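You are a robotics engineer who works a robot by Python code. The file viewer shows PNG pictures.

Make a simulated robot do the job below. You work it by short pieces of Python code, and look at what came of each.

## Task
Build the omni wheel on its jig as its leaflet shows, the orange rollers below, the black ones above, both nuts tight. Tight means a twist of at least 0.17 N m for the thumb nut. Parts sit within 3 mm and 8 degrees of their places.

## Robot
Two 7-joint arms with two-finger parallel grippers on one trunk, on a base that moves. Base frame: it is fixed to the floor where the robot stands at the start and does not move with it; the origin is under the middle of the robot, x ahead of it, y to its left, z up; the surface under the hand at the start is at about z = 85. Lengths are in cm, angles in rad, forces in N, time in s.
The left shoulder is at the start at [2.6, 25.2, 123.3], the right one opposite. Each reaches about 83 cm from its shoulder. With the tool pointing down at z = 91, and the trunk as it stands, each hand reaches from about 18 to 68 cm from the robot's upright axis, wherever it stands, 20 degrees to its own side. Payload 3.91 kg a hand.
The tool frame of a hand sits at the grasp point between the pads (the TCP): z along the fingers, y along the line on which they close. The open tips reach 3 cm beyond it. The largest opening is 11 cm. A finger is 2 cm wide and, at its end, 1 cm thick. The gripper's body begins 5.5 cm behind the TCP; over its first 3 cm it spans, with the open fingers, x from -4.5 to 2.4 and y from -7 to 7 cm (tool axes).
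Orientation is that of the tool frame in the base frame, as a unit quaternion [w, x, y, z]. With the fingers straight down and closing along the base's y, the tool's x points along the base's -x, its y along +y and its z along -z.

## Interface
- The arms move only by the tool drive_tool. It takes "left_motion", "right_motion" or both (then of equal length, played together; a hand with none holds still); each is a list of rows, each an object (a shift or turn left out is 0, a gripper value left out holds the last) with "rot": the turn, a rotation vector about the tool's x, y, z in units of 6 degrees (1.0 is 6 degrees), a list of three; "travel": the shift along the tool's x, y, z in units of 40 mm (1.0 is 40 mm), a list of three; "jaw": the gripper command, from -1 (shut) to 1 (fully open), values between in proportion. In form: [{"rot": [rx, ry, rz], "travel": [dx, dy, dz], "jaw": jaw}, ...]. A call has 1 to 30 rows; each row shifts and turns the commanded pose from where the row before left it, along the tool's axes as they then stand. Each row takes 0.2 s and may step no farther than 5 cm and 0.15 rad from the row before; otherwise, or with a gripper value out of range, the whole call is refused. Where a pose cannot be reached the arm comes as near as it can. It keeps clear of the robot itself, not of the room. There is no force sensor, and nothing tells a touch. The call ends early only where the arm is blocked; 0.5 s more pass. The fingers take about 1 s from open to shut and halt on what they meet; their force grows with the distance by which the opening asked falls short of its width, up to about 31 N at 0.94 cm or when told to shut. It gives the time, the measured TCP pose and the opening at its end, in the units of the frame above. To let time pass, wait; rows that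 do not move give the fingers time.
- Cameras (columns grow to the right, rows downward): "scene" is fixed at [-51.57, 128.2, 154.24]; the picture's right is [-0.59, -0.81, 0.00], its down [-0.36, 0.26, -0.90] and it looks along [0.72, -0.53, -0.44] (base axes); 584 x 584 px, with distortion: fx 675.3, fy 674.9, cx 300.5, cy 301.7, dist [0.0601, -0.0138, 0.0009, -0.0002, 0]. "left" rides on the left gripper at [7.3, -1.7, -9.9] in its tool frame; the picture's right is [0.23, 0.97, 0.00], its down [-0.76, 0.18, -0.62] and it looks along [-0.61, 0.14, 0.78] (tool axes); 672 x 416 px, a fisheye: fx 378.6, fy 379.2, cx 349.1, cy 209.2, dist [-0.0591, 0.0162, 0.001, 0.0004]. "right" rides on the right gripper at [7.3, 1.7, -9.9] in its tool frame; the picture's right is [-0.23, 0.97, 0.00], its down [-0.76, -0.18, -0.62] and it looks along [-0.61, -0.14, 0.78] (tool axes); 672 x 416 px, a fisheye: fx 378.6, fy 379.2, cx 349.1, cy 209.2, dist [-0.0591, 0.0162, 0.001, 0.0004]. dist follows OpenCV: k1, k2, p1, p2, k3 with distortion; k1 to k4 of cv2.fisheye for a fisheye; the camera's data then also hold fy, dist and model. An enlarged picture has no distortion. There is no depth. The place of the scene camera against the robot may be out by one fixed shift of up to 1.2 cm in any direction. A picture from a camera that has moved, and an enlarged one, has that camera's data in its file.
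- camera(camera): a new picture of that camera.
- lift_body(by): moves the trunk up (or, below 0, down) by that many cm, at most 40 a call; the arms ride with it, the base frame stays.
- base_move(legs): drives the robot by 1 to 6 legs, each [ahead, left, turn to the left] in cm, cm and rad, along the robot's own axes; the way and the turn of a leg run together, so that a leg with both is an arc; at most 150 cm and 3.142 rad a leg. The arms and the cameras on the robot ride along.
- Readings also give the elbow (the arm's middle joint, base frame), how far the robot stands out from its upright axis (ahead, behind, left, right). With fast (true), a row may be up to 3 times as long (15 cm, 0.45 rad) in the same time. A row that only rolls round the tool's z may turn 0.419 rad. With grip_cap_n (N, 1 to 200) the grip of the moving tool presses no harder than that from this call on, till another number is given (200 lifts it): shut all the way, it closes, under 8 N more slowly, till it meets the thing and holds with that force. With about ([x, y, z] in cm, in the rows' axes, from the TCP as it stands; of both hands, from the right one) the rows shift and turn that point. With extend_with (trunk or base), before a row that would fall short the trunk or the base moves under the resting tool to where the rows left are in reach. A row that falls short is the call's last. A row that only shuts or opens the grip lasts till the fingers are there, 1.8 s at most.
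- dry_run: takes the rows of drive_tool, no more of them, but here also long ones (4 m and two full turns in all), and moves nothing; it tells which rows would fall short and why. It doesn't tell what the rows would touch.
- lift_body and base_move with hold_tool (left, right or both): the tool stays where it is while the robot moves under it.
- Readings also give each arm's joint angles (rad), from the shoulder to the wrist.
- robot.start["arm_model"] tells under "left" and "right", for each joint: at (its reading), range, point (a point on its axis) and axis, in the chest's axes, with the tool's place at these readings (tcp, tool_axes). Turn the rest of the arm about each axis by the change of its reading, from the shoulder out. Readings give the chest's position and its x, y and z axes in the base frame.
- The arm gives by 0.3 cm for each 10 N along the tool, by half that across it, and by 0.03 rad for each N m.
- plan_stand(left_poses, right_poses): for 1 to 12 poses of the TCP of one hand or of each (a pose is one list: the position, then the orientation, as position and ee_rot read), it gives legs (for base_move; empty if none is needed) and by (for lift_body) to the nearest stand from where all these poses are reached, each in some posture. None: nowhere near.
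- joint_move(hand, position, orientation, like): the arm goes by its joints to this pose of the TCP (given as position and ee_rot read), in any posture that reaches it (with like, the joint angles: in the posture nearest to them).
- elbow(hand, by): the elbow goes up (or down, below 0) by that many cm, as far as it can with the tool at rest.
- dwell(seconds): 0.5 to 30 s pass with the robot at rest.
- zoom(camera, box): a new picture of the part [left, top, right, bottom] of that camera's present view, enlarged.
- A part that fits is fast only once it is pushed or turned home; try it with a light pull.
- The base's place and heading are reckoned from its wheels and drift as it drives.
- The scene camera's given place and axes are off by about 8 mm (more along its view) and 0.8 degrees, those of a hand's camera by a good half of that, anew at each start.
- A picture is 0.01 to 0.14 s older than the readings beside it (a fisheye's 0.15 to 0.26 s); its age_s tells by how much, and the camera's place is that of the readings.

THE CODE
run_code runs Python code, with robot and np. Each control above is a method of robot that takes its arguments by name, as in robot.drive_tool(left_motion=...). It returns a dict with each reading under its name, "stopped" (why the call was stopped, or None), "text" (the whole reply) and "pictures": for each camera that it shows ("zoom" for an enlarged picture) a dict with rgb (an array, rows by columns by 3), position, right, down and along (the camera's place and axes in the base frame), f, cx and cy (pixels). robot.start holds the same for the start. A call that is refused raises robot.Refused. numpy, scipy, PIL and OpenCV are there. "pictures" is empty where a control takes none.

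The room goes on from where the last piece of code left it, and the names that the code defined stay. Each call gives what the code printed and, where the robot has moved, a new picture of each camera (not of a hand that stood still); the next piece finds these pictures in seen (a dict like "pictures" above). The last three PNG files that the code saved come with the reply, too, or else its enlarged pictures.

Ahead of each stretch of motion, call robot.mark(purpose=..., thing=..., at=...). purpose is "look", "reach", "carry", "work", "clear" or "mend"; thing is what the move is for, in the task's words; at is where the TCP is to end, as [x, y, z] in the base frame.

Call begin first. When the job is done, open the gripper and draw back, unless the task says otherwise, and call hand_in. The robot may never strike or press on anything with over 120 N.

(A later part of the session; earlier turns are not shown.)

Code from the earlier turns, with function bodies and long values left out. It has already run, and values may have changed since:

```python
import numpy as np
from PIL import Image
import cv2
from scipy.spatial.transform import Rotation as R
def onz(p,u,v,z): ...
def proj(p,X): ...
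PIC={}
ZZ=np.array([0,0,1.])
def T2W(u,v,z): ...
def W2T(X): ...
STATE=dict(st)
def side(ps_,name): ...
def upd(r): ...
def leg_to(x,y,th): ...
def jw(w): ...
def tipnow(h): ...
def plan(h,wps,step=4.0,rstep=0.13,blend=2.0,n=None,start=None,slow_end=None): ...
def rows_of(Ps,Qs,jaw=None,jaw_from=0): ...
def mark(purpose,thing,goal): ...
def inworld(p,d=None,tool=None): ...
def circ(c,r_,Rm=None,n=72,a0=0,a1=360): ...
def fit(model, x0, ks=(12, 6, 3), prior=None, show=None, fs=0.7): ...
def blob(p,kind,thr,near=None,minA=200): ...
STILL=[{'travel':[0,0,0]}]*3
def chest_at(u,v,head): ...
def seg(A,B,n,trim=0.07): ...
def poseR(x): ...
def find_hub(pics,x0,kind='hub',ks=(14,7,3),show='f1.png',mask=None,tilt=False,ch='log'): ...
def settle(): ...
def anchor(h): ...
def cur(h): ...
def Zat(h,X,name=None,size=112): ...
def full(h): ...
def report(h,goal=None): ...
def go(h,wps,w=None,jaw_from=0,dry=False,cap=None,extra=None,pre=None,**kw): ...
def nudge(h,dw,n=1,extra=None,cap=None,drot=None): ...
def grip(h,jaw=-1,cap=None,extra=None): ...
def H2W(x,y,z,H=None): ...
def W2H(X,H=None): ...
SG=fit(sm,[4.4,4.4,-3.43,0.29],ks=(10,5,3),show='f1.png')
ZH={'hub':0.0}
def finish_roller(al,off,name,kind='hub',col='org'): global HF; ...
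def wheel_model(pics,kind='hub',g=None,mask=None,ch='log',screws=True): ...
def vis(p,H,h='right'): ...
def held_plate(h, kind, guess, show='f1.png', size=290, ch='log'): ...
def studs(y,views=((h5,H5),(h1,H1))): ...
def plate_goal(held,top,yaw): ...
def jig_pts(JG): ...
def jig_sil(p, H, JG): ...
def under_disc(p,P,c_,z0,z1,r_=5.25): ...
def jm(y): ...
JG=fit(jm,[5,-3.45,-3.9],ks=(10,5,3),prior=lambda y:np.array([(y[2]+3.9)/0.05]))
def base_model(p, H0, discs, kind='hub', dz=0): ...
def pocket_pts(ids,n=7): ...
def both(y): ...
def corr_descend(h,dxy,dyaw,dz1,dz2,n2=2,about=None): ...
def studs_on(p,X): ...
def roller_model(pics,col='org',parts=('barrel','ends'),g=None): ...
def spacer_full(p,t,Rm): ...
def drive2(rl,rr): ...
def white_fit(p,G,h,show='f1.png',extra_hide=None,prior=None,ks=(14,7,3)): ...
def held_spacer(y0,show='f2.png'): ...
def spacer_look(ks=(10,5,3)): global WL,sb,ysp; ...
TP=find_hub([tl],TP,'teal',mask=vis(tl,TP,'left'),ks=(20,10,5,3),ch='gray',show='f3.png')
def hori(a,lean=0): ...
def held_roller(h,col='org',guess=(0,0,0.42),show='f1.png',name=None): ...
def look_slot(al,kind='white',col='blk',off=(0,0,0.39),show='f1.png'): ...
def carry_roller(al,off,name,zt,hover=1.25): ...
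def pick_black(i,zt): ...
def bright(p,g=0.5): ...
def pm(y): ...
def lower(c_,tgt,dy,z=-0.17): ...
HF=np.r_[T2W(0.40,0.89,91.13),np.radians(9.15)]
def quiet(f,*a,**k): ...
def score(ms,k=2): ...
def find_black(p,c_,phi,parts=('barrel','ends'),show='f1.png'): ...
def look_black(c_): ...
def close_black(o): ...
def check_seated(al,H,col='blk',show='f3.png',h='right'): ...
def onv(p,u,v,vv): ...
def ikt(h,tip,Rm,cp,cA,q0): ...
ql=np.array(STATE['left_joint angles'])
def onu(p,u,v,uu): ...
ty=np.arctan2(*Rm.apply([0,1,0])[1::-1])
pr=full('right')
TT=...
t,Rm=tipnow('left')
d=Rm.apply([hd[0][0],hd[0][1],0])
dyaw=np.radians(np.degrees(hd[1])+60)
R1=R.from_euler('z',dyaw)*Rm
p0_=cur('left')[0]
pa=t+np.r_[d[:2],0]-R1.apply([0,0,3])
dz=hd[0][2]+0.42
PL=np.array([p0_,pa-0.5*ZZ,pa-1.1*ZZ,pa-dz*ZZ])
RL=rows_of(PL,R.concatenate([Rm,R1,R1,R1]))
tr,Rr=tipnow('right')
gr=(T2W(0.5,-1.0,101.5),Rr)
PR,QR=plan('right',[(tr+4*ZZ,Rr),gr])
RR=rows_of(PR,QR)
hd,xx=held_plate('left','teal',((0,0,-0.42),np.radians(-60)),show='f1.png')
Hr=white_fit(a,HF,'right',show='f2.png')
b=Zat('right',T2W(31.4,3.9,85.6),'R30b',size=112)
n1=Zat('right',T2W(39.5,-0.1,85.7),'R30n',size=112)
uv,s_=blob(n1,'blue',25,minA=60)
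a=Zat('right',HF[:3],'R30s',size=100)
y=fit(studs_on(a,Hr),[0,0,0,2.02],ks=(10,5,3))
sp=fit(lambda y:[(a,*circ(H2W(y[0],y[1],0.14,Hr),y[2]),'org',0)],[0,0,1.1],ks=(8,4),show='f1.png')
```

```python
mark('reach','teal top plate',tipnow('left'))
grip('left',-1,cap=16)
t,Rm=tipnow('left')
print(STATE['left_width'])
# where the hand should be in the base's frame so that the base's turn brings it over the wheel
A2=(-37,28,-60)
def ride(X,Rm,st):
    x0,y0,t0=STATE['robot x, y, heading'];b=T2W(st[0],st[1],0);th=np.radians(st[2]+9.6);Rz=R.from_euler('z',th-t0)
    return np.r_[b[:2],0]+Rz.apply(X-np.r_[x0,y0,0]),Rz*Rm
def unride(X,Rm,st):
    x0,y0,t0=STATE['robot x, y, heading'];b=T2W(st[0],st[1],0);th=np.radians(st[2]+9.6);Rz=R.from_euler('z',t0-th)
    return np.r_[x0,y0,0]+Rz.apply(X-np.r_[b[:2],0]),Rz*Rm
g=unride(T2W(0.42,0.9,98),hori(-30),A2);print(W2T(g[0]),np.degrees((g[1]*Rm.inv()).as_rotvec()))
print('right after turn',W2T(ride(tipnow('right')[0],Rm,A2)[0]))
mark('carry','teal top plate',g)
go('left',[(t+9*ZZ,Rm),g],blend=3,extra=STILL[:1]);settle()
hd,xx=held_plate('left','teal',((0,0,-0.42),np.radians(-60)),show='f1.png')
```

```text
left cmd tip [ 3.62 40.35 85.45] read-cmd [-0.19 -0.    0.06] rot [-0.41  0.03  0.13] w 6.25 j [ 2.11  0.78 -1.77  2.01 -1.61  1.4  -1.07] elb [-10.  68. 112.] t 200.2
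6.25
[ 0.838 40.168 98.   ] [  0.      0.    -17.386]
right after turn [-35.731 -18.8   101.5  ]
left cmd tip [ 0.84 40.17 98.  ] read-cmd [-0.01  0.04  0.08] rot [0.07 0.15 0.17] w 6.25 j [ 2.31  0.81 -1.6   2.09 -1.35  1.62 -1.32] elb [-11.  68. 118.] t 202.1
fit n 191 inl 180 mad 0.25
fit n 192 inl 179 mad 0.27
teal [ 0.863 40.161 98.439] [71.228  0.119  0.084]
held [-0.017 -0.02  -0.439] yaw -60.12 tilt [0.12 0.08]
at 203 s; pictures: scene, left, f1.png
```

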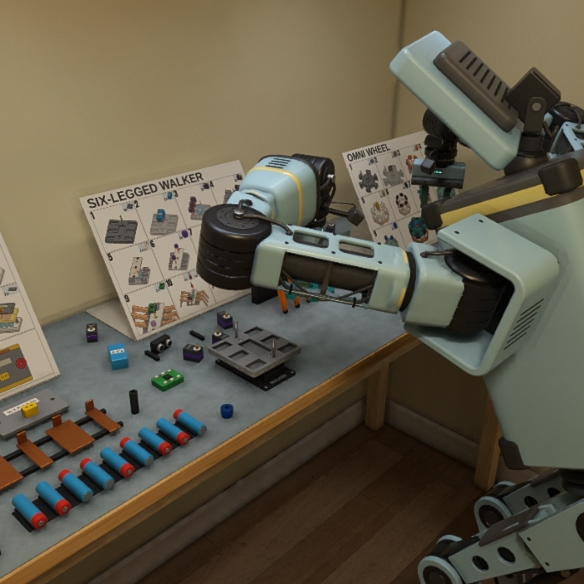

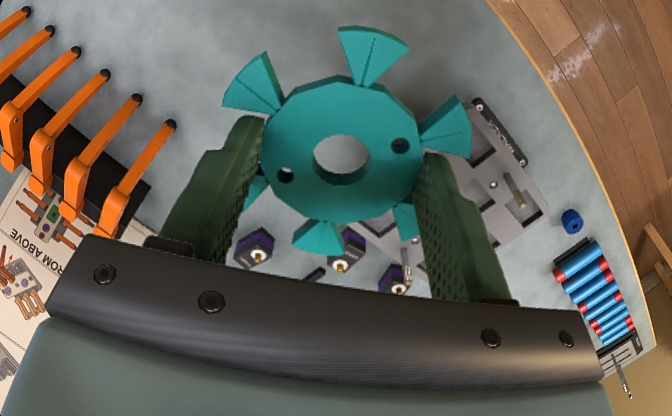

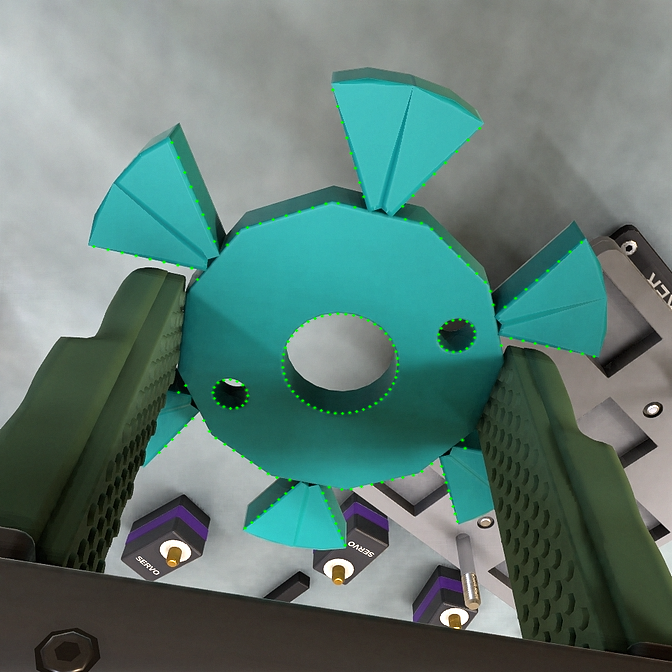

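```python
n2=Zat('left',T2W(-4.6,65.9,85.7),'L31n',size=112);Image.fromarray(bright(n2,0.7)).save('a1.png')
uv,s_=blob(n2,'blue',40,minA=60);print('nut2',uv,s_,W2T(onz(n2,*uv,85.7)))
b=T2W(A2[0],A2[1],0);leg=leg_to(b[0],b[1],np.radians(A2[2]+9.6));print(leg)
x0,y0,t0=STATE['robot x, y, heading']
for s in np.linspace(0,1,9):
    w=leg[2]*s+1e-9;Vm=np.array([[np.sin(w)/w,-(1-np.cos(w))/w],[(1-np.cos(w))/w,np.sin(w)/w]]);d=R.from_euler('z',t0).apply(np.r_[Vm@np.array(leg[:2])*s,0]);bb=np.r_[x0,y0,0]+d
    f=lambda X:W2T(bb+R.from_euler('z',w).apply(np.array(X)-np.r_[x0,y0,0])).round(0)
    print(W2T(bb).round(0)[:2],'Ltip',f(tipnow('left')[0]),'Lelb',f(STATE['left_elbow']),'Rtip',f(tipnow('right')[0]),'Relb',f(STATE['right_elbow']))
```

```text
nut2 [341.5 318.5] [  275   262   133   113 10517] [-5.593 66.532 85.7  ]
[-0.14082253996241645, 8.814673597188056, -1.0636459430051421]
[-41.  21.] Ltip [ 1. 40. 98.] Lelb [-11.  69. 118.] Rtip [  1.  -1. 102.] Relb [-13. -29. 120.]
[-41.  22.] Ltip [ 3. 36. 98.] Lelb [ -5.  65. 118.] Rtip [ -3.  -5. 102.] Relb [-20. -31. 120.]
[-41.  23.] Ltip [ 5. 31. 98.] Lelb [  1.  61. 118.] Rtip [ -6.  -9. 101.] Relb [-27. -32. 120.]
[-40.  24.] Ltip [ 6. 26. 98.] Lelb [  6.  57. 118.] Rtip [-11. -12. 102.] Relb [-34. -32. 120.]
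[-40.  25.] Ltip [ 6. 20. 98.] Lelb [ 10.  51. 118.] Rtip [-15. -15. 102.] Relb [-41. -32. 120.]
[-39.  26.] Ltip [ 6. 15. 98.] Lelb [ 14.  45. 118.] Rtip [-20. -17. 102.] Relb [-48. -30. 120.]
[-39.  27.] Ltip [ 5. 10. 98.] Lelb [ 17.  39. 118.] Rtip [-25. -18. 102.] Relb [-54. -28. 120.]
[-38.  27.] Ltip [ 3.  5. 98.] Lelb [ 19.  32. 118.] Rtip [-30. -19. 102.] Relb [-60. -25. 120.]
[-37.  28.] Ltip [ 0.  1. 98.] Lelb [ 20.  25. 118.] Rtip [-36. -19. 102.] Relb [-66. -21. 120.]
at 203 s; pictures: a1.png
```

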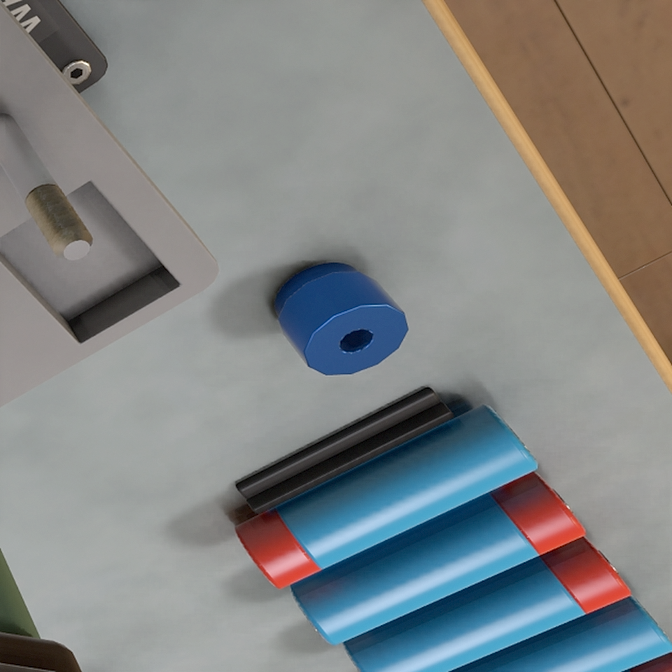

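```python
mark('carry','teal top plate',(T2W(0.42,0.9,98),hori(-30)))
r=upd(robot.base_move(legs=[leg]));print(r['text'][:300]);settle()
anchor('left');anchor('right');report('left');report('right')
print(W2T(np.r_[STATE['robot x, y, heading'][:2],0]),np.degrees(STATE['robot x, y, heading'][2])-9.6)
a=Zat('left',HF[:3],'L32w',size=300);Image.fromarray(bright(a,0.7)).save('a1.png')
```

```text
clock: 205.8
left_position: [44.81, 17.11, 100.96]
left_ee_rot: [-0.001, 0.175, 0.984, 0.001]
left_width: 6.25
left_joint angles: [2.307, 0.813, -1.599, 2.091, -1.349, 1.616, -1.321]
left_elbow: [59.83, 44.04, 118.27]
right_position: [12.2, -7.91, 104.44]
right_ee_rot: [0.0, 0.832, 0.555, 0.001]
rig
left cmd tip [-0.22  0.17 98.  ] read-cmd [ 0.02  0.08 -0.04] rot [0.09 0.02 0.23] w 6.25 j [ 2.31  0.81 -1.6   2.09 -1.35  1.62 -1.32] elb [ 19.  24. 118.] t 206.3
right cmd tip [-36.52 -19.04 101.39] read-cmd [-0.    0.05  0.05] rot [ 0.03  0.07 -0.14] w 3.2 j [ 2.44  0.92 -1.64  2.11 -1.26  1.65 -0.87] elb [-67. -21. 120.] t 206.3
[-37.323  28.118   0.   ] -60.707835325669436
at 206 s; pictures: scene, right, left, a1.png
```

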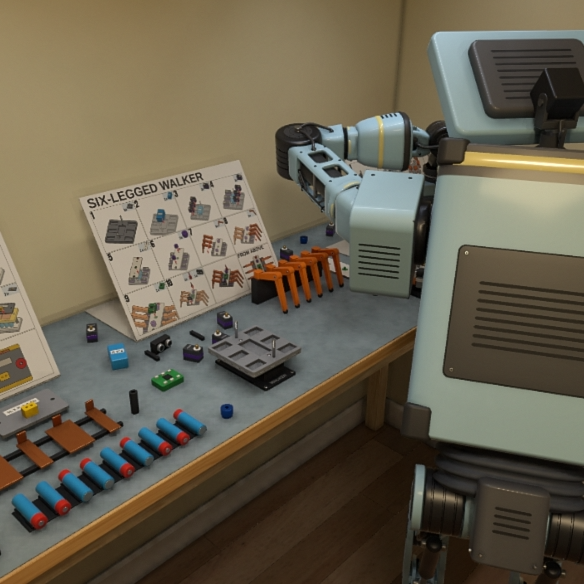

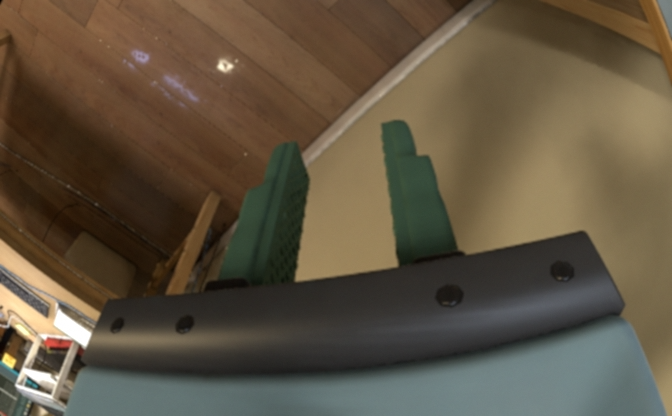

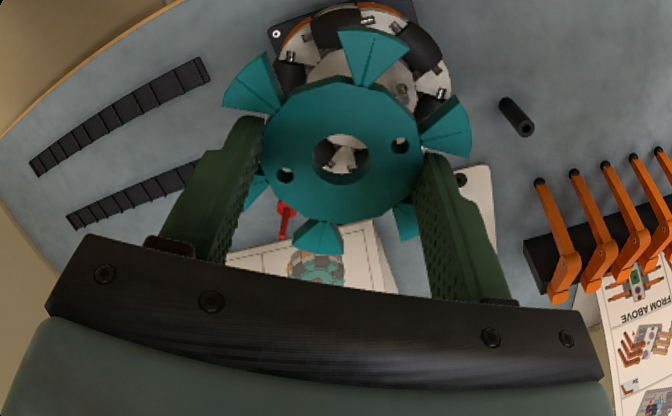

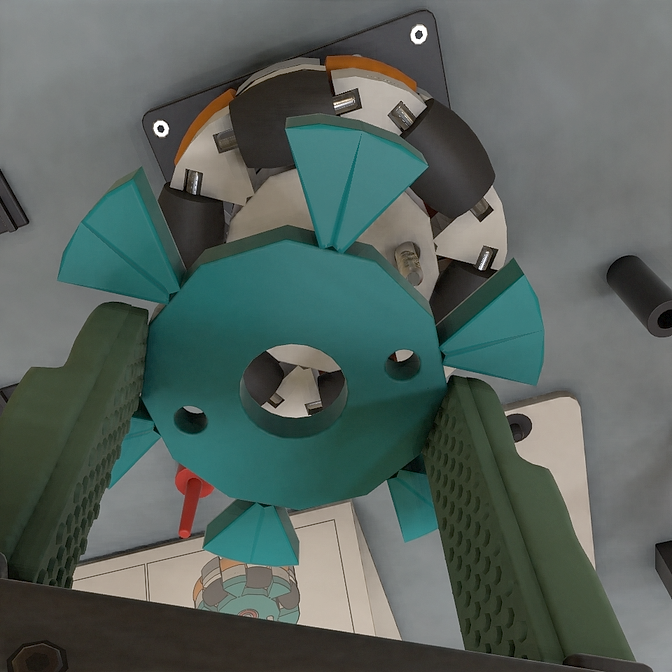

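```python
print(SG,ZH,JG)
def teal_hide(p,X,m=0.12):
    o=np.array(p['position'])
    def f(P):
        hid=np.zeros(len(P),bool)
        for z in np.linspace(X[2]-0.87,X[2],4):
            Y=o+(P-o)*((z-o[2])/(P[:,2]-o[2]))[:,None];Y=R.from_euler('z',-X[3]).apply(Y-X[:3]);r_=np.hypot(Y[:,0],Y[:,1]);th=np.arctan2(Y[:,1],Y[:,0])
            dth=(th+np.pi/6)%(np.pi/3)-np.pi/6
            hid|=(r_>1.147-m)&(r_<5.3+m)&((r_<3.3+m)|(np.abs(r_*np.sin(dth))>1.375-m))
        return hid
    return f
def roller_hide(p,H):
    o=np.array(p['position'])
    def f(P):
        hid=np.zeros(len(P),bool)
        for z in np.linspace(0.02,0.8,8):
            Y=o+(P-o)*((H[2]+z-o[2])/(P[:,2]-o[2]))[:,None];Y=R.from_euler('z',-H[3]).apply(Y-H[:3]);r_=np.hypot(Y[:,0],Y[:,1]);th=np.arctan2(Y[:,1],Y[:,0])
            dth=(th+np.pi/6)%(np.pi/3)-np.pi/6
            hid|=(np.abs(r_*np.sin(dth))<1.3)&(np.hypot(r_*np.cos(dth)-4.3,z+0.3)<1.1)
        return hid
    return f
hd,xx=held_plate('left','teal',hd,show=None)
th_=teal_hide(a,xx);rh_=roller_hide(a,HF)
G=HF.copy()
for it in range(2):
    rh_=roller_hide(a,G);G=white_fit(a,G,'left',extra_hide=lambda P:th_(P)|rh_(P),ks=(16,8,3) if it==0 else (6,3),prior=lambda x:np.r_[np.full(3,(x[2]-HF[2])/0.15)])
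```

```text
[ 4.4    4.402 -3.387  0.268] {'hub': 0.0} [ 5.    -3.497 -3.946]
fit n 194 inl 186 mad 0.43
fit n 193 inl 185 mad 0.39
teal [-0.219  0.14  98.445] [9.482 0.105 0.031]
held [-0.013 -0.024 -0.445] yaw -60.12 tilt [0.11 0.03]
fit n 116 inl 114 mad 0.2
white [ 0.358  0.948 91.191] 8.99
fit n 117 inl 116 mad 0.23
white [ 0.358  0.948 91.19 ] 8.98
at 206 s; pictures: f1.png
```

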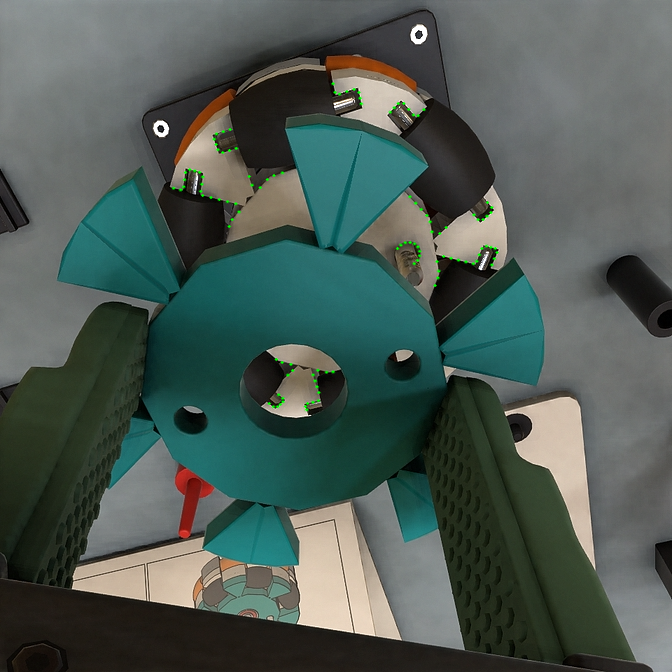

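```python
HF=G.copy();SO=np.array([0.02,-0.025]);SYAW=np.radians(1.1)
g=plate_goal(hd,H2W(SO[0],SO[1],3.3,HF),HF[3]+SYAW)
mark('carry','teal top plate',plate_goal(hd,H2W(SO[0],SO[1],1.2,HF),HF[3]+SYAW))
go('left',[(g[0]+1.5*ZZ,g[1]),g],blend=1);settle()
def look_teal(G,show='f1.png'):
    global hd
    hd,xx=held_plate('left','teal',hd,show=None)
    a=Zat('left',G[:3],size=300);th_=teal_hide(a,xx);rh_=roller_hide(a,G)
    G2=white_fit(a,G,'left',extra_hide=lambda P:th_(P)|rh_(P),ks=(10,5,3),show=show,prior=lambda x:np.r_[np.full(3,(x[2]-G[2])/0.1)])
    e=W2H(xx[:3],G2)-np.r_[SO,0];dy=G2[3]+SYAW-xx[3];print('teal - target',e.round(3),'dyaw',np.degrees(dy).round(2));return G2,xx,e,dy,a
G2,xx,e,dy,a=look_teal(HF)
```

```text
left cmd tip [ 0.38  0.95 94.05] read-cmd [ 0.2  -0.15 -0.1 ] rot [ 0.02  0.11 -0.02] w 6.25 j [ 2.23  0.85 -1.64  2.13 -1.44  1.56 -1.31] elb [ 20.  25. 116.] t 207.3
fit n 200 inl 193 mad 0.28
fit n 198 inl 192 mad 0.3
teal [ 0.379  0.921 94.483] [10.047  0.096 -0.072]
held [-0.015 -0.024 -0.438] yaw -60.11 tilt [ 0.1  -0.07]
fit n 49 inl 44 mad 0.29
white [ 0.309  0.935 91.227] 9.02
teal - target [0.05  0.012 3.256] dyaw 0.07
at 208 s; pictures: scene, left, f1.png
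```

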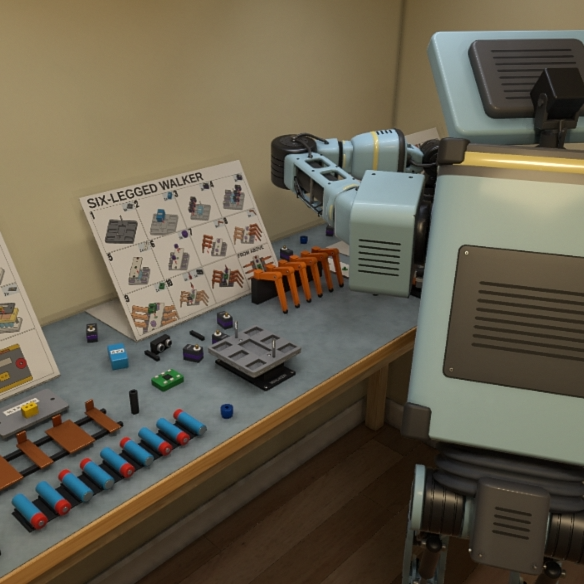

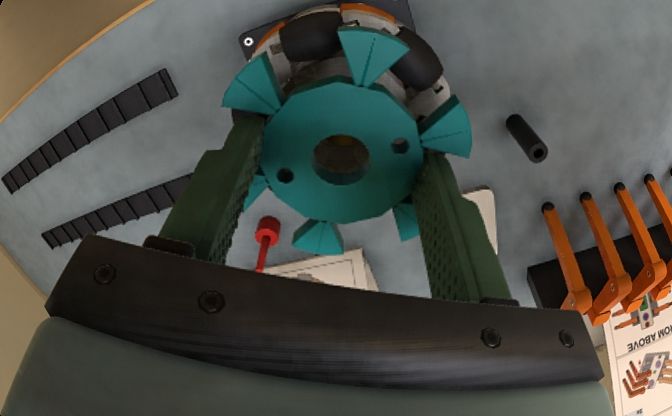

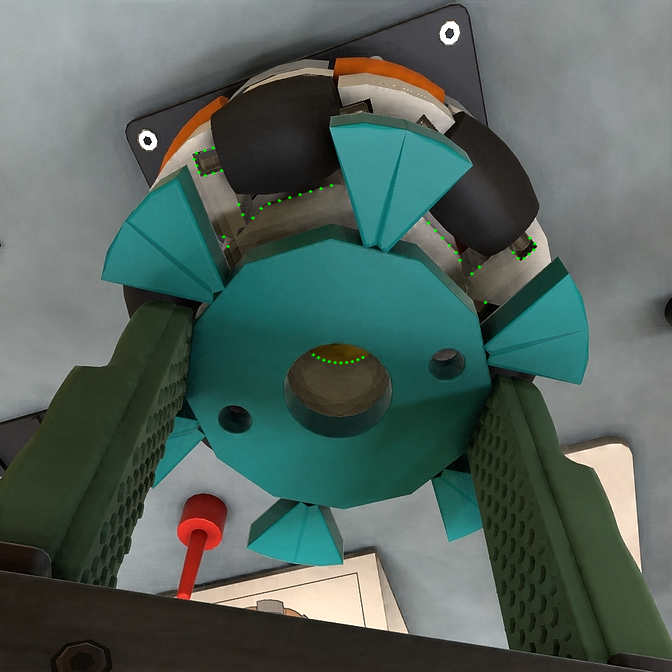

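```python
HF=(HF+G2)/2
dxy=-R.from_euler('z',HF[3]).apply([0.04,0.01,0])
corr_descend('left',dxy,dy,0.25,0.95,n2=3)
G3,xx,e,dy,a=look_teal(HF)
```

```text
left cmd tip [ 0.34  0.94 93.1 ] read-cmd [ 0.18 -0.05  0.01] rot [ 0.02  0.11 -0.09] w 6.25 j [ 2.21  0.85 -1.64  2.14 -1.46  1.55 -1.31] elb [ 20.  25. 115.] t 208.9
fit n 191 inl 185 mad 0.28
fit n 191 inl 185 mad 0.27
teal [ 0.341  0.913 93.532] [ 9.966  0.137 -0.134]
held [-0.017 -0.022 -0.436] yaw -60.09 tilt [ 0.14 -0.13]
fit n 34 inl 31 mad 0.32
white [ 0.276  0.912 91.344] 9.23
teal - target [0.045 0.027 2.188] dyaw 0.37
at 209 s; pictures: scene, left, f1.png
```

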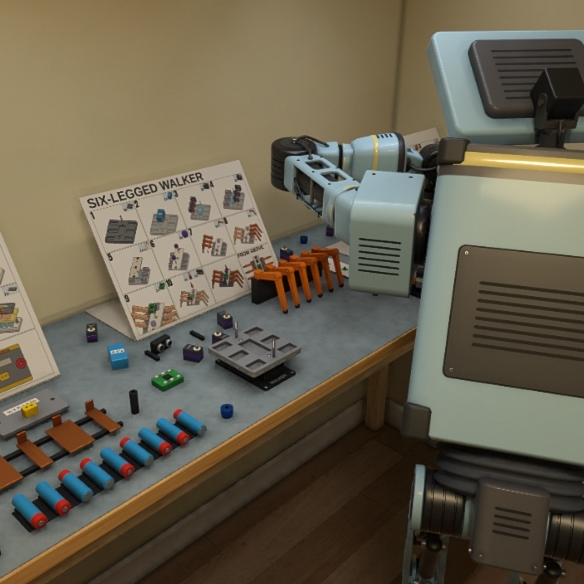

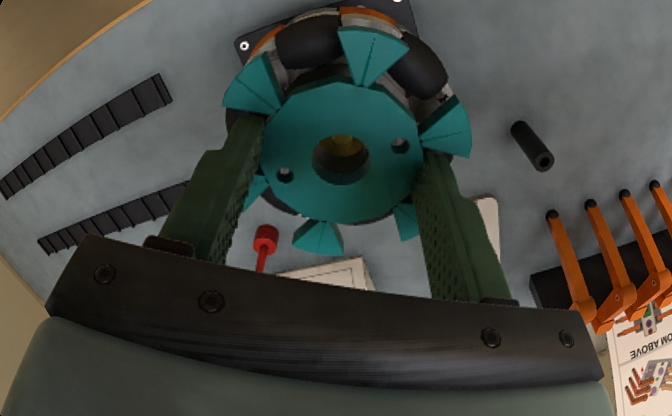

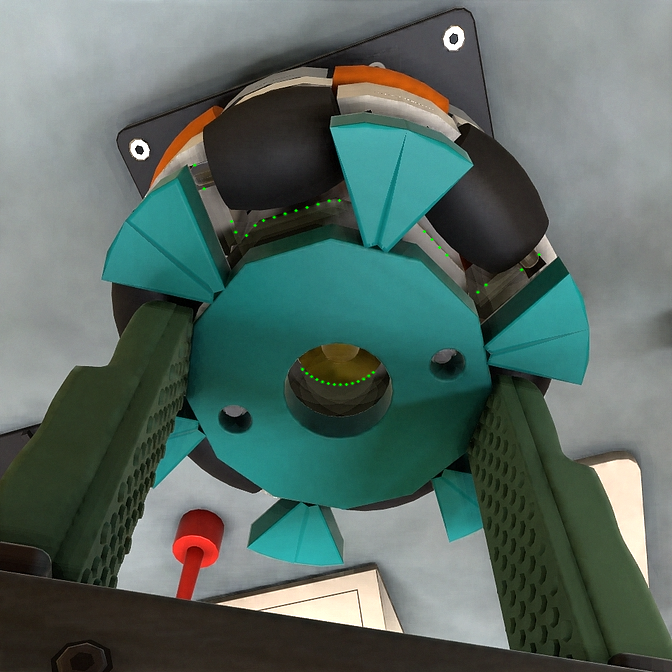

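```python
nudge('left',-0.92*ZZ,3);settle()
hd,xx=held_plate('left','teal',hd,show=None)
a=Zat('left',xx[:3],size=170)
y=fit(studs_on(a,xx),[0,0,0,0.65],ks=(12,6,3),show='f1.png');print('studs rel teal',y.round(3),np.degrees(y[2]))
Image.fromarray(bright(a,0.5)).save('a1.png')
```

```text
left cmd tip [ 0.34  0.94 92.18] read-cmd [ 0.08 -0.03  0.1 ] rot [ 0.02  0.11 -0.09] w 6.25 j [ 2.2   0.85 -1.65  2.14 -1.48  1.54 -1.31] elb [ 20.  25. 115.] t 210.3
fit n 193 inl 179 mad 0.27
fit n 192 inl 179 mad 0.28
teal [ 0.338  0.913 92.615] [ 9.984  0.161 -0.097]
held [-0.013 -0.024 -0.44 ] yaw -60.12 tilt [ 0.16 -0.1 ]
fit n 37 inl 37 mad 0.16
studs rel teal [ 0.003 -0.071 -0.001  0.5  ] -0.04189316669134617
at 211 s; pictures: scene, left, f1.png, a1.png
```

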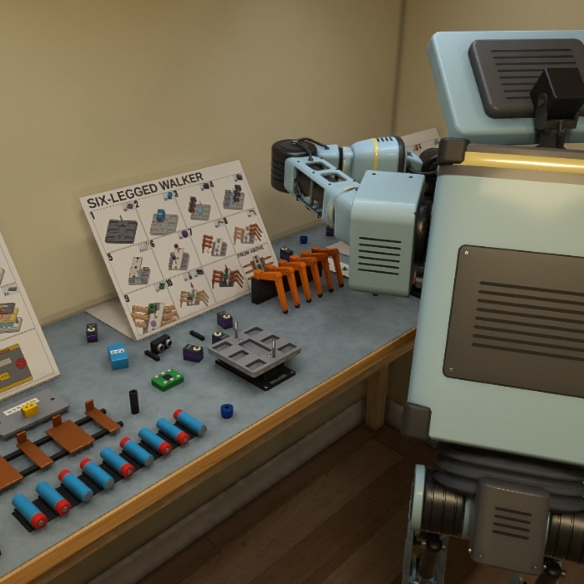

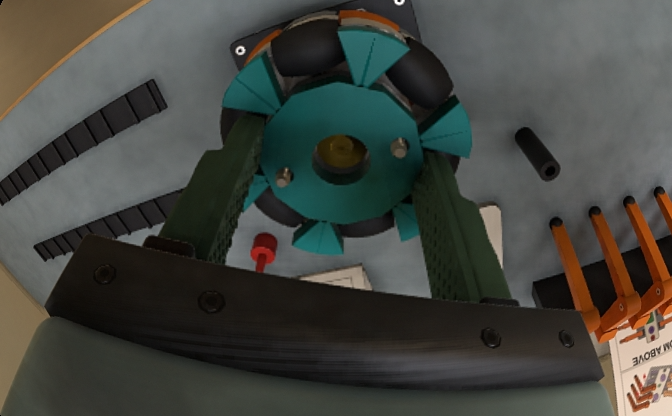

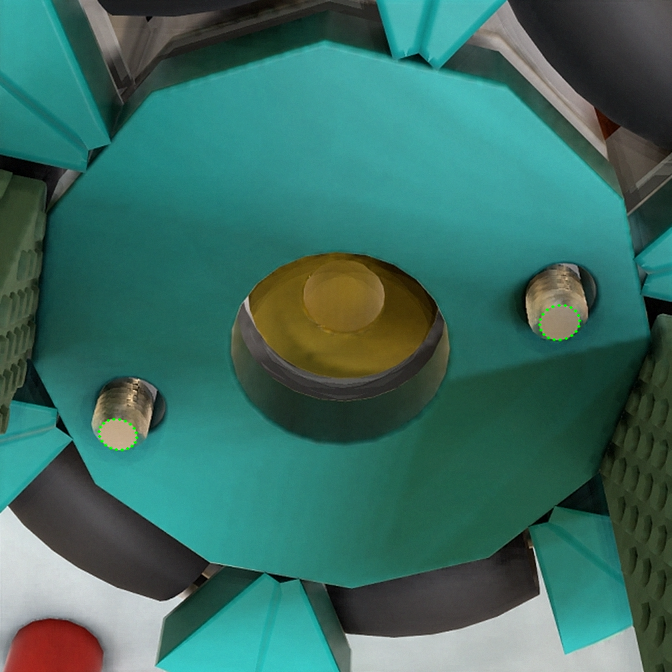

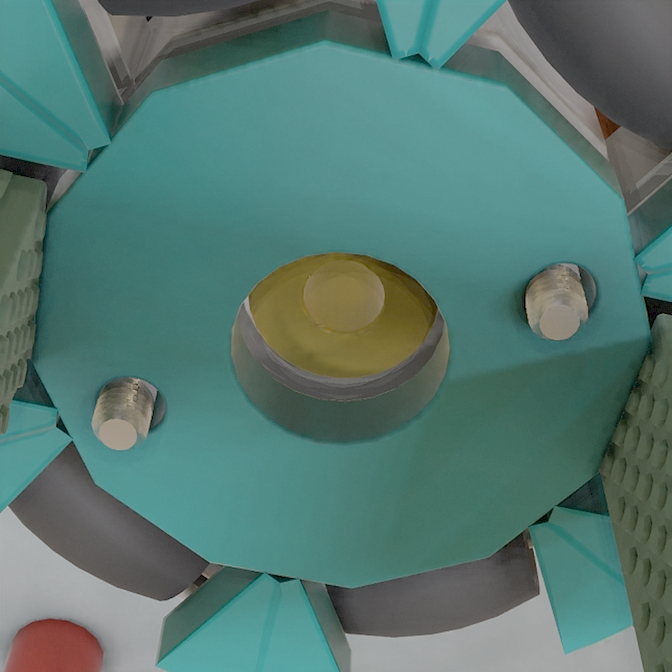

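```python
sp=fit(lambda y:[(a,*circ(H2W(y[0],y[1],-1.32,xx[:4]),y[2],n=24),'gray',0),(a,*circ(H2W(y[0],y[1],-1.32,xx[:4]),1.072,n=24,a0=-60,a1=50),'org',0)],[0,-0.03,0.42],ks=(12,6,3),show='f2.png');print('spacer rel teal',sp.round(3))
nudge('left',R.from_euler('z',xx[3]).apply([0.0,-0.045,-0.17]),1,extra=STILL[:1])
mark('clear','teal top plate',tipnow('left'))
grip('left',jw(6.95));settle()
hs,xs=held_plate('left','teal',((0,0,0.0),hd[1]),show=None)
a=Zat('left',xs[:3],size=170)
y=fit(studs_on(a,xs),[0,0,0,1.1],ks=(16,8,3),show='f1.png');print('studs rel teal',y.round(3),np.degrees(y[2]),'teal above white',xs[2]-HF[2])
a2=Zat('left',xs[:3],size=300);Image.fromarray(bright(a2,0.6)).save('a1.png')
```

```text
fit n 48 inl 46 mad 0.23
spacer rel teal [0.077 0.002 0.454]
left cmd tip [ 0.34  0.9  92.01] read-cmd [-0.03 -0.05  0.14] rot [ 0.09 -0.13 -0.09] w 6.25 j [ 2.2   0.85 -1.66  2.14 -1.49  1.54 -1.31] elb [ 20.  25. 115.] t 211.2
left cmd tip [ 0.34  0.9  92.01] read-cmd [ 0.12 -0.03 -0.03] rot [-0.11  0.02  0.39] w 6.96 j [ 2.19  0.85 -1.66  2.14 -1.49  1.53 -1.3 ] elb [ 20.  25. 115.] t 211.8
fit n 199 inl 186 mad 0.27
fit n 201 inl 189 mad 0.26
teal [ 0.403  0.846 92.156] [9.502 0.03  0.142]
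held [-0.081 -0.011 -0.15 ] yaw -61.04 tilt [0.03 0.14]
fit n 38 inl 36 mad 0.16
studs rel teal [0.003 0.007 0.009 1.031] 0.5377498688887492 teal above white 0.9468394344304869
at 212 s; pictures: scene, left, f2.png, f1.png, a1.png
```

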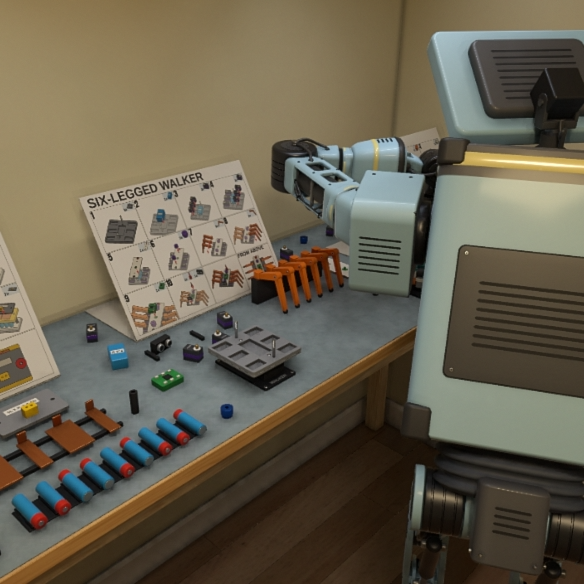

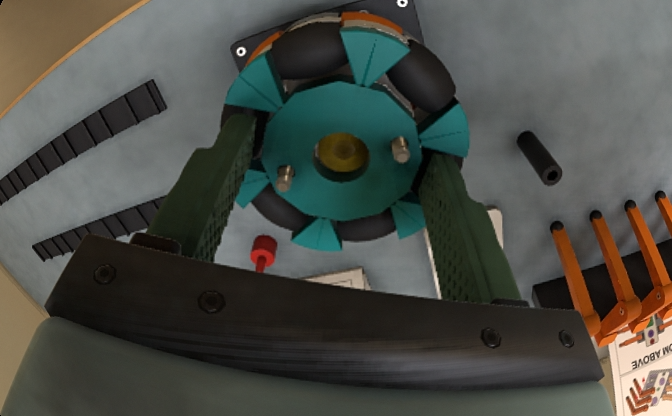

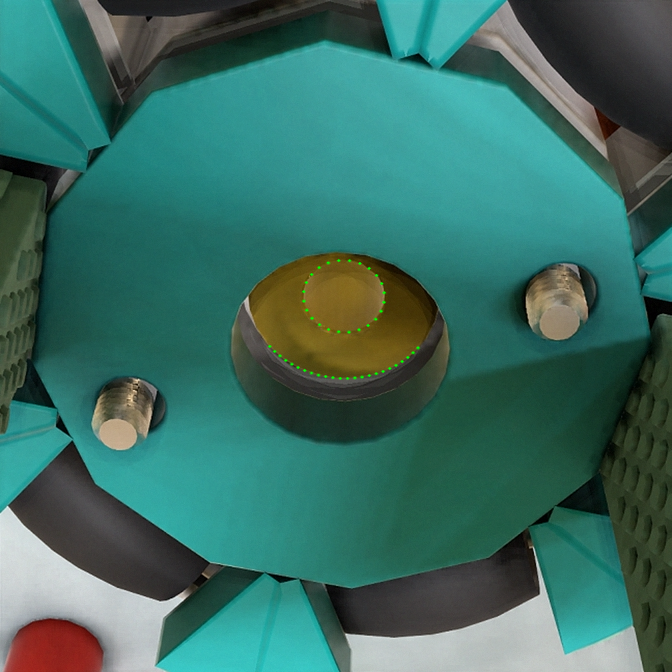

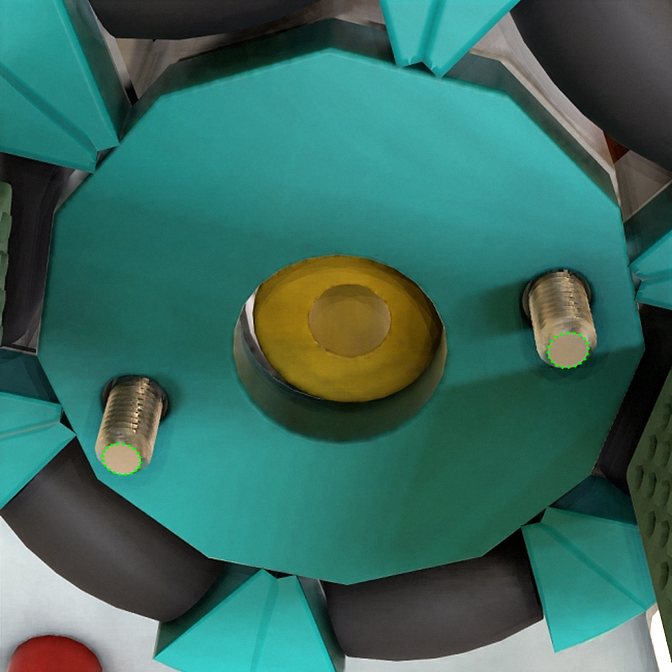

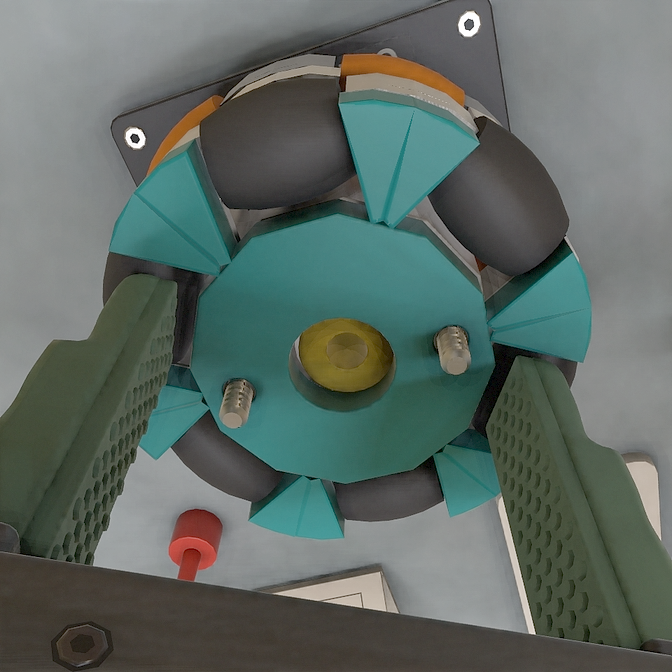

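```python
b1=Zat('left',H2W(0,0,-0.4,xs[:4]),size=112);b2=Zat('left',H2W(-4.5,2.5,-0.9,xs[:4]),size=112)
up=lambda p,c,s:cv2.resize(bright(p,0.55)[int(c[1]-s):int(c[1]+s),int(c[0]-s):int(c[0]+s)],(672,672),interpolation=cv2.INTER_CUBIC)
side([up(b1,(336,336),200),bright(b2,0.6)],'a1.png')
sp=fit(lambda y:[(b1,*circ(H2W(y[0],y[1],y[3],xs[:4]),y[2],n=24),'gray',0),(b1,*circ(H2W(y[0],y[1],y[3],xs[:4]),1.072,n=40,a0=-130,a1=10),'org',0)],[0.03,0.07,0.44,-0.8],ks=(12,6,3),show='f2.png');print('spacer rel teal',sp.round(3))
xs2=find_hub([Zat('left',xs[:3],size=230)],xs[:4],'teal',mask=vis(a2,xs[:4],'left'),tilt=True,ks=(6,3),show=None)
```

```text
fit n 56 inl 52 mad 0.45
spacer rel teal [ 0.144  0.064  0.468 -0.893]
fit n 204 inl 190 mad 0.28
fit n 205 inl 188 mad 0.27
teal [ 0.405  0.85  92.164] [9.515 0.057 0.092]
at 212 s; pictures: a1.png, f2.png
```

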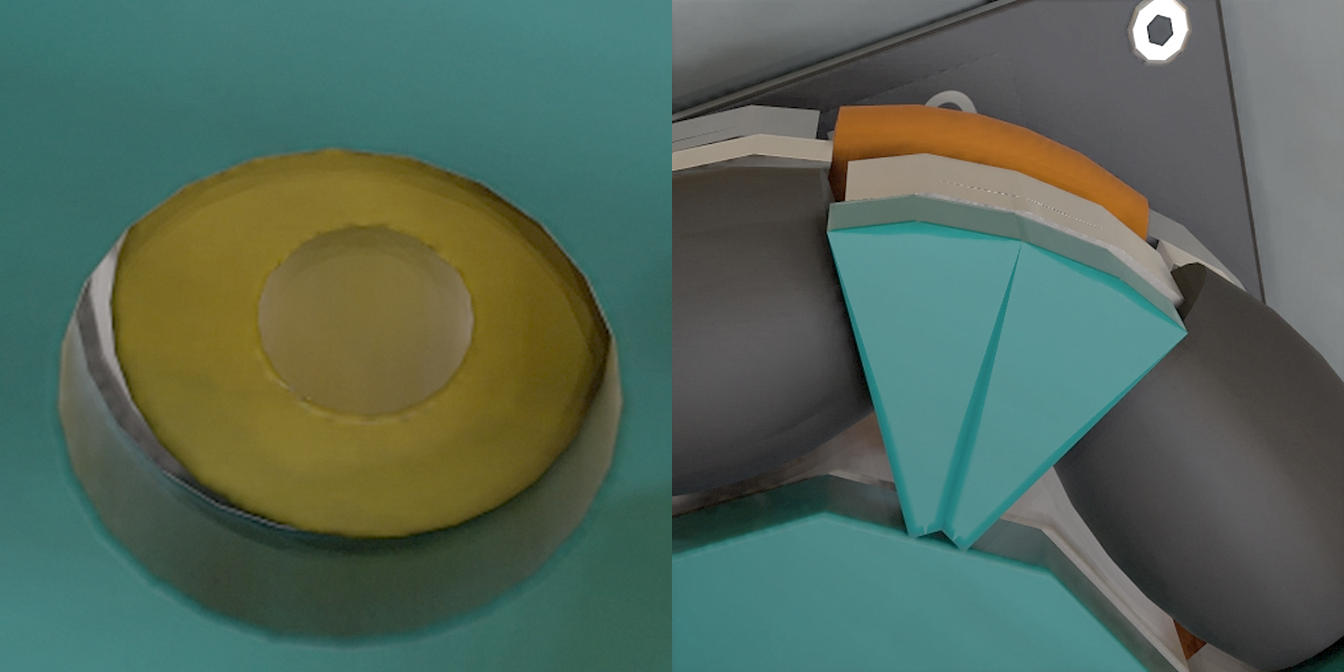

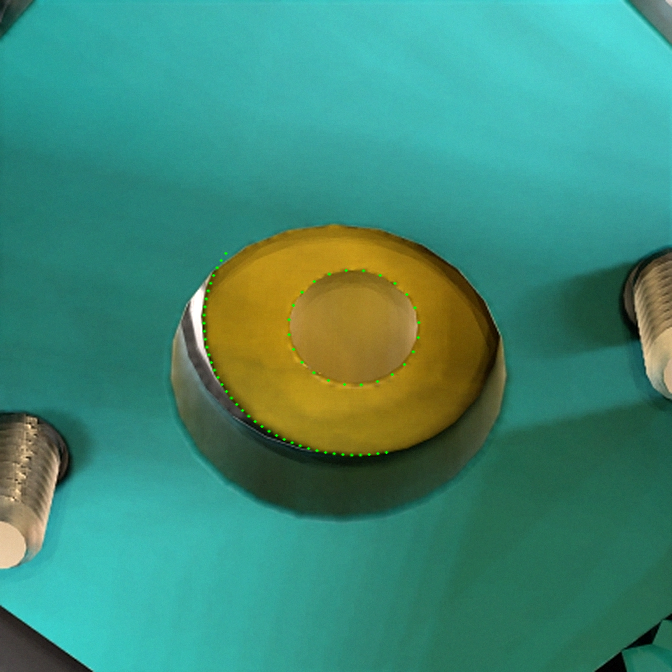

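```python
p=PIC['L32w'];Xa=find_hub([p],np.r_[T2W(-0.219,0.14,98.445),np.radians(9.48)],'teal',mask=vis(p,np.r_[T2W(-0.219,0.14,98.445),np.radians(9.48)],'left'),tilt=True,ks=(6,3),show=None)
def walls(p,X,z):
    o=W2H(p['position'],X[:4]);P=[];T=[];Rm=poseR(X)
    for k in range(6):
        Rz=R.from_euler('z',60*k,degrees=True);ol=Rz.inv().apply(o)
        for s_ in(1,-1):
            if -s_*ol[1]>2.5: a_,t_=seg([3.6,s_*1.375,z],[4.7,s_*1.375,z],8);P.append(Rz.apply(a_));T.append(Rz.apply(t_))
    P=np.vstack(P);T=np.vstack(T);return Rm.apply(P)+X[:3],Rm.apply(T)
im=bright(p,0.6).copy()
for z,c in((-0.7,(255,0,0)),(-0.9,(255,255,0))):
    for u_,v_ in proj(p,np.vstack([walls(p,Xa,z)[0],poseR(Xa).apply(circ([0,0,z],1.147,n=20,a0=-100,a1=60)[0])+Xa[:3]])): cv2.circle(im,(int(u_*16),int(v_*16)),10,c,-1,cv2.LINE_AA,4)
Image.fromarray(cv2.resize(im[100:580,50:560],None,fx=2,fy=2,interpolation=cv2.INTER_CUBIC)).save('a1.png')
print(fit(lambda y:[(p,poseR(Xa).apply(circ([0,0,y[0]],1.147,n=30,a0=-90,a1=50)[0])+Xa[:3],poseR(Xa).apply(circ([0,0,0],1,n=30,a0=-90,a1=50)[1]),'teal',0)],[-0.8],ks=(8,4)))
```

```text
fit n 64 inl 51 mad 0.65
fit n 102 inl 76 mad 0.76
teal [-0.429  0.108 98.905] [ 7.754 -0.799  2.581]
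fit n 21 inl 9 mad 1.68
[-0.748]
at 212 s; pictures: a1.png
```

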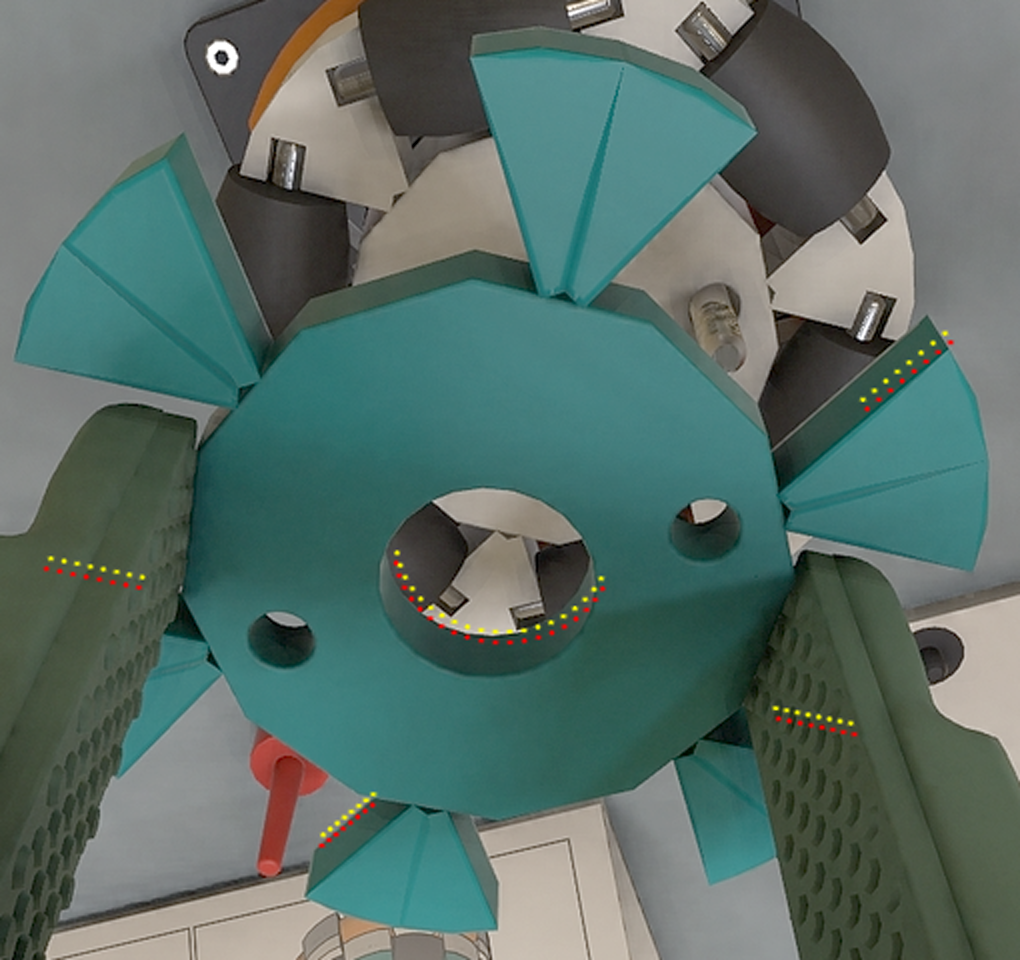

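```python
p=inworld(PIC['L32w'],tool=PIC['L32w']['tool']);X0=np.r_[T2W(-0.219,0.14,98.445),np.radians(9.48)]
Xa=find_hub([p],X0,'teal',mask=vis(p,X0,'left'),tilt=True,ks=(6,3),show=None)
im=bright(p,0.6).copy()
for z,c in((-0.7,(255,0,0)),(-0.9,(255,255,0))):
    for u_,v_ in proj(p,np.vstack([walls(p,Xa,z)[0],poseR(Xa).apply(circ([0,0,z],1.147,n=20,a0=-100,a1=60)[0])+Xa[:3]])): cv2.circle(im,(int(u_*16),int(v_*16)),10,c,-1,cv2.LINE_AA,4)
Image.fromarray(cv2.resize(im[100:580,50:560],None,fx=2,fy=2,interpolation=cv2.INTER_CUBIC)).save('a1.png')
print(fit(lambda y:[(p,poseR(Xa).apply(circ([0,0,y[0]],1.147,n=30,a0=-90,a1=50)[0])+Xa[:3],poseR(Xa).apply(circ([0,0,0],1,n=30,a0=-90,a1=50)[1]),'teal',0)],[-0.8],ks=(8,4)))
print(fit(lambda y:[(p,*walls(p,Xa,y[0]),'teal',0)],[-0.8],ks=(8,4)))
```

```text
fit n 211 inl 204 mad 0.3
fit n 211 inl 203 mad 0.34
teal [-0.215  0.138 98.438] [9.486 0.116 0.04 ]
fit n 30 inl 30 mad 0.28
[-0.854]
fit n 17 inl 17 mad 0.22
[-0.814]
at 212 s; pictures: a1.png
```

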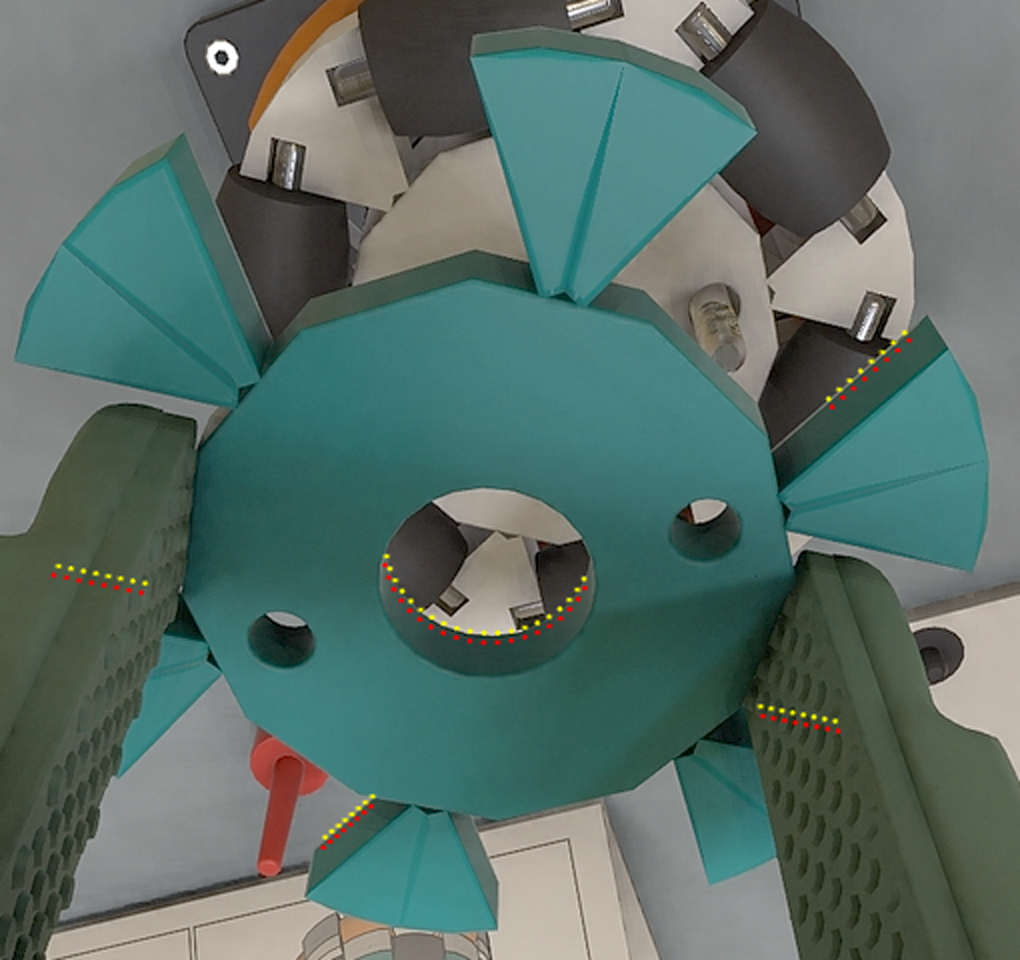

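```python
b1=Zat('left',H2W(0,0,-0.4,xs[:4]),size=112)
Xb=fit(lambda y:[(b1,*circ(H2W(y[0],y[1],0,xs[:4]),y[2],n=48),'teal',0)],[0,0,1.147],ks=(6,3));print(Xb)
im=cv2.resize(bright(b1,0.55)[136:536,136:536],(1200,1200),interpolation=cv2.INTER_CUBIC)
for z,c in((0,(255,255,255)),(-0.71,(0,0,255)),(-0.85,(255,0,0))):
    for u_,v_ in proj(b1,circ(H2W(Xb[0],Xb[1],z,xs[:4]),Xb[2],n=72)[0]): cv2.circle(im,(int((u_-136+0.5)*3),int((v_-136+0.5)*3)),2,c,-1)
Image.fromarray(im[200:1200]).save('a1.png')
```

```text
fit n 48 inl 48 mad 0.49
[-0.012  0.011  1.134]
at 212 s; pictures: a1.png
```

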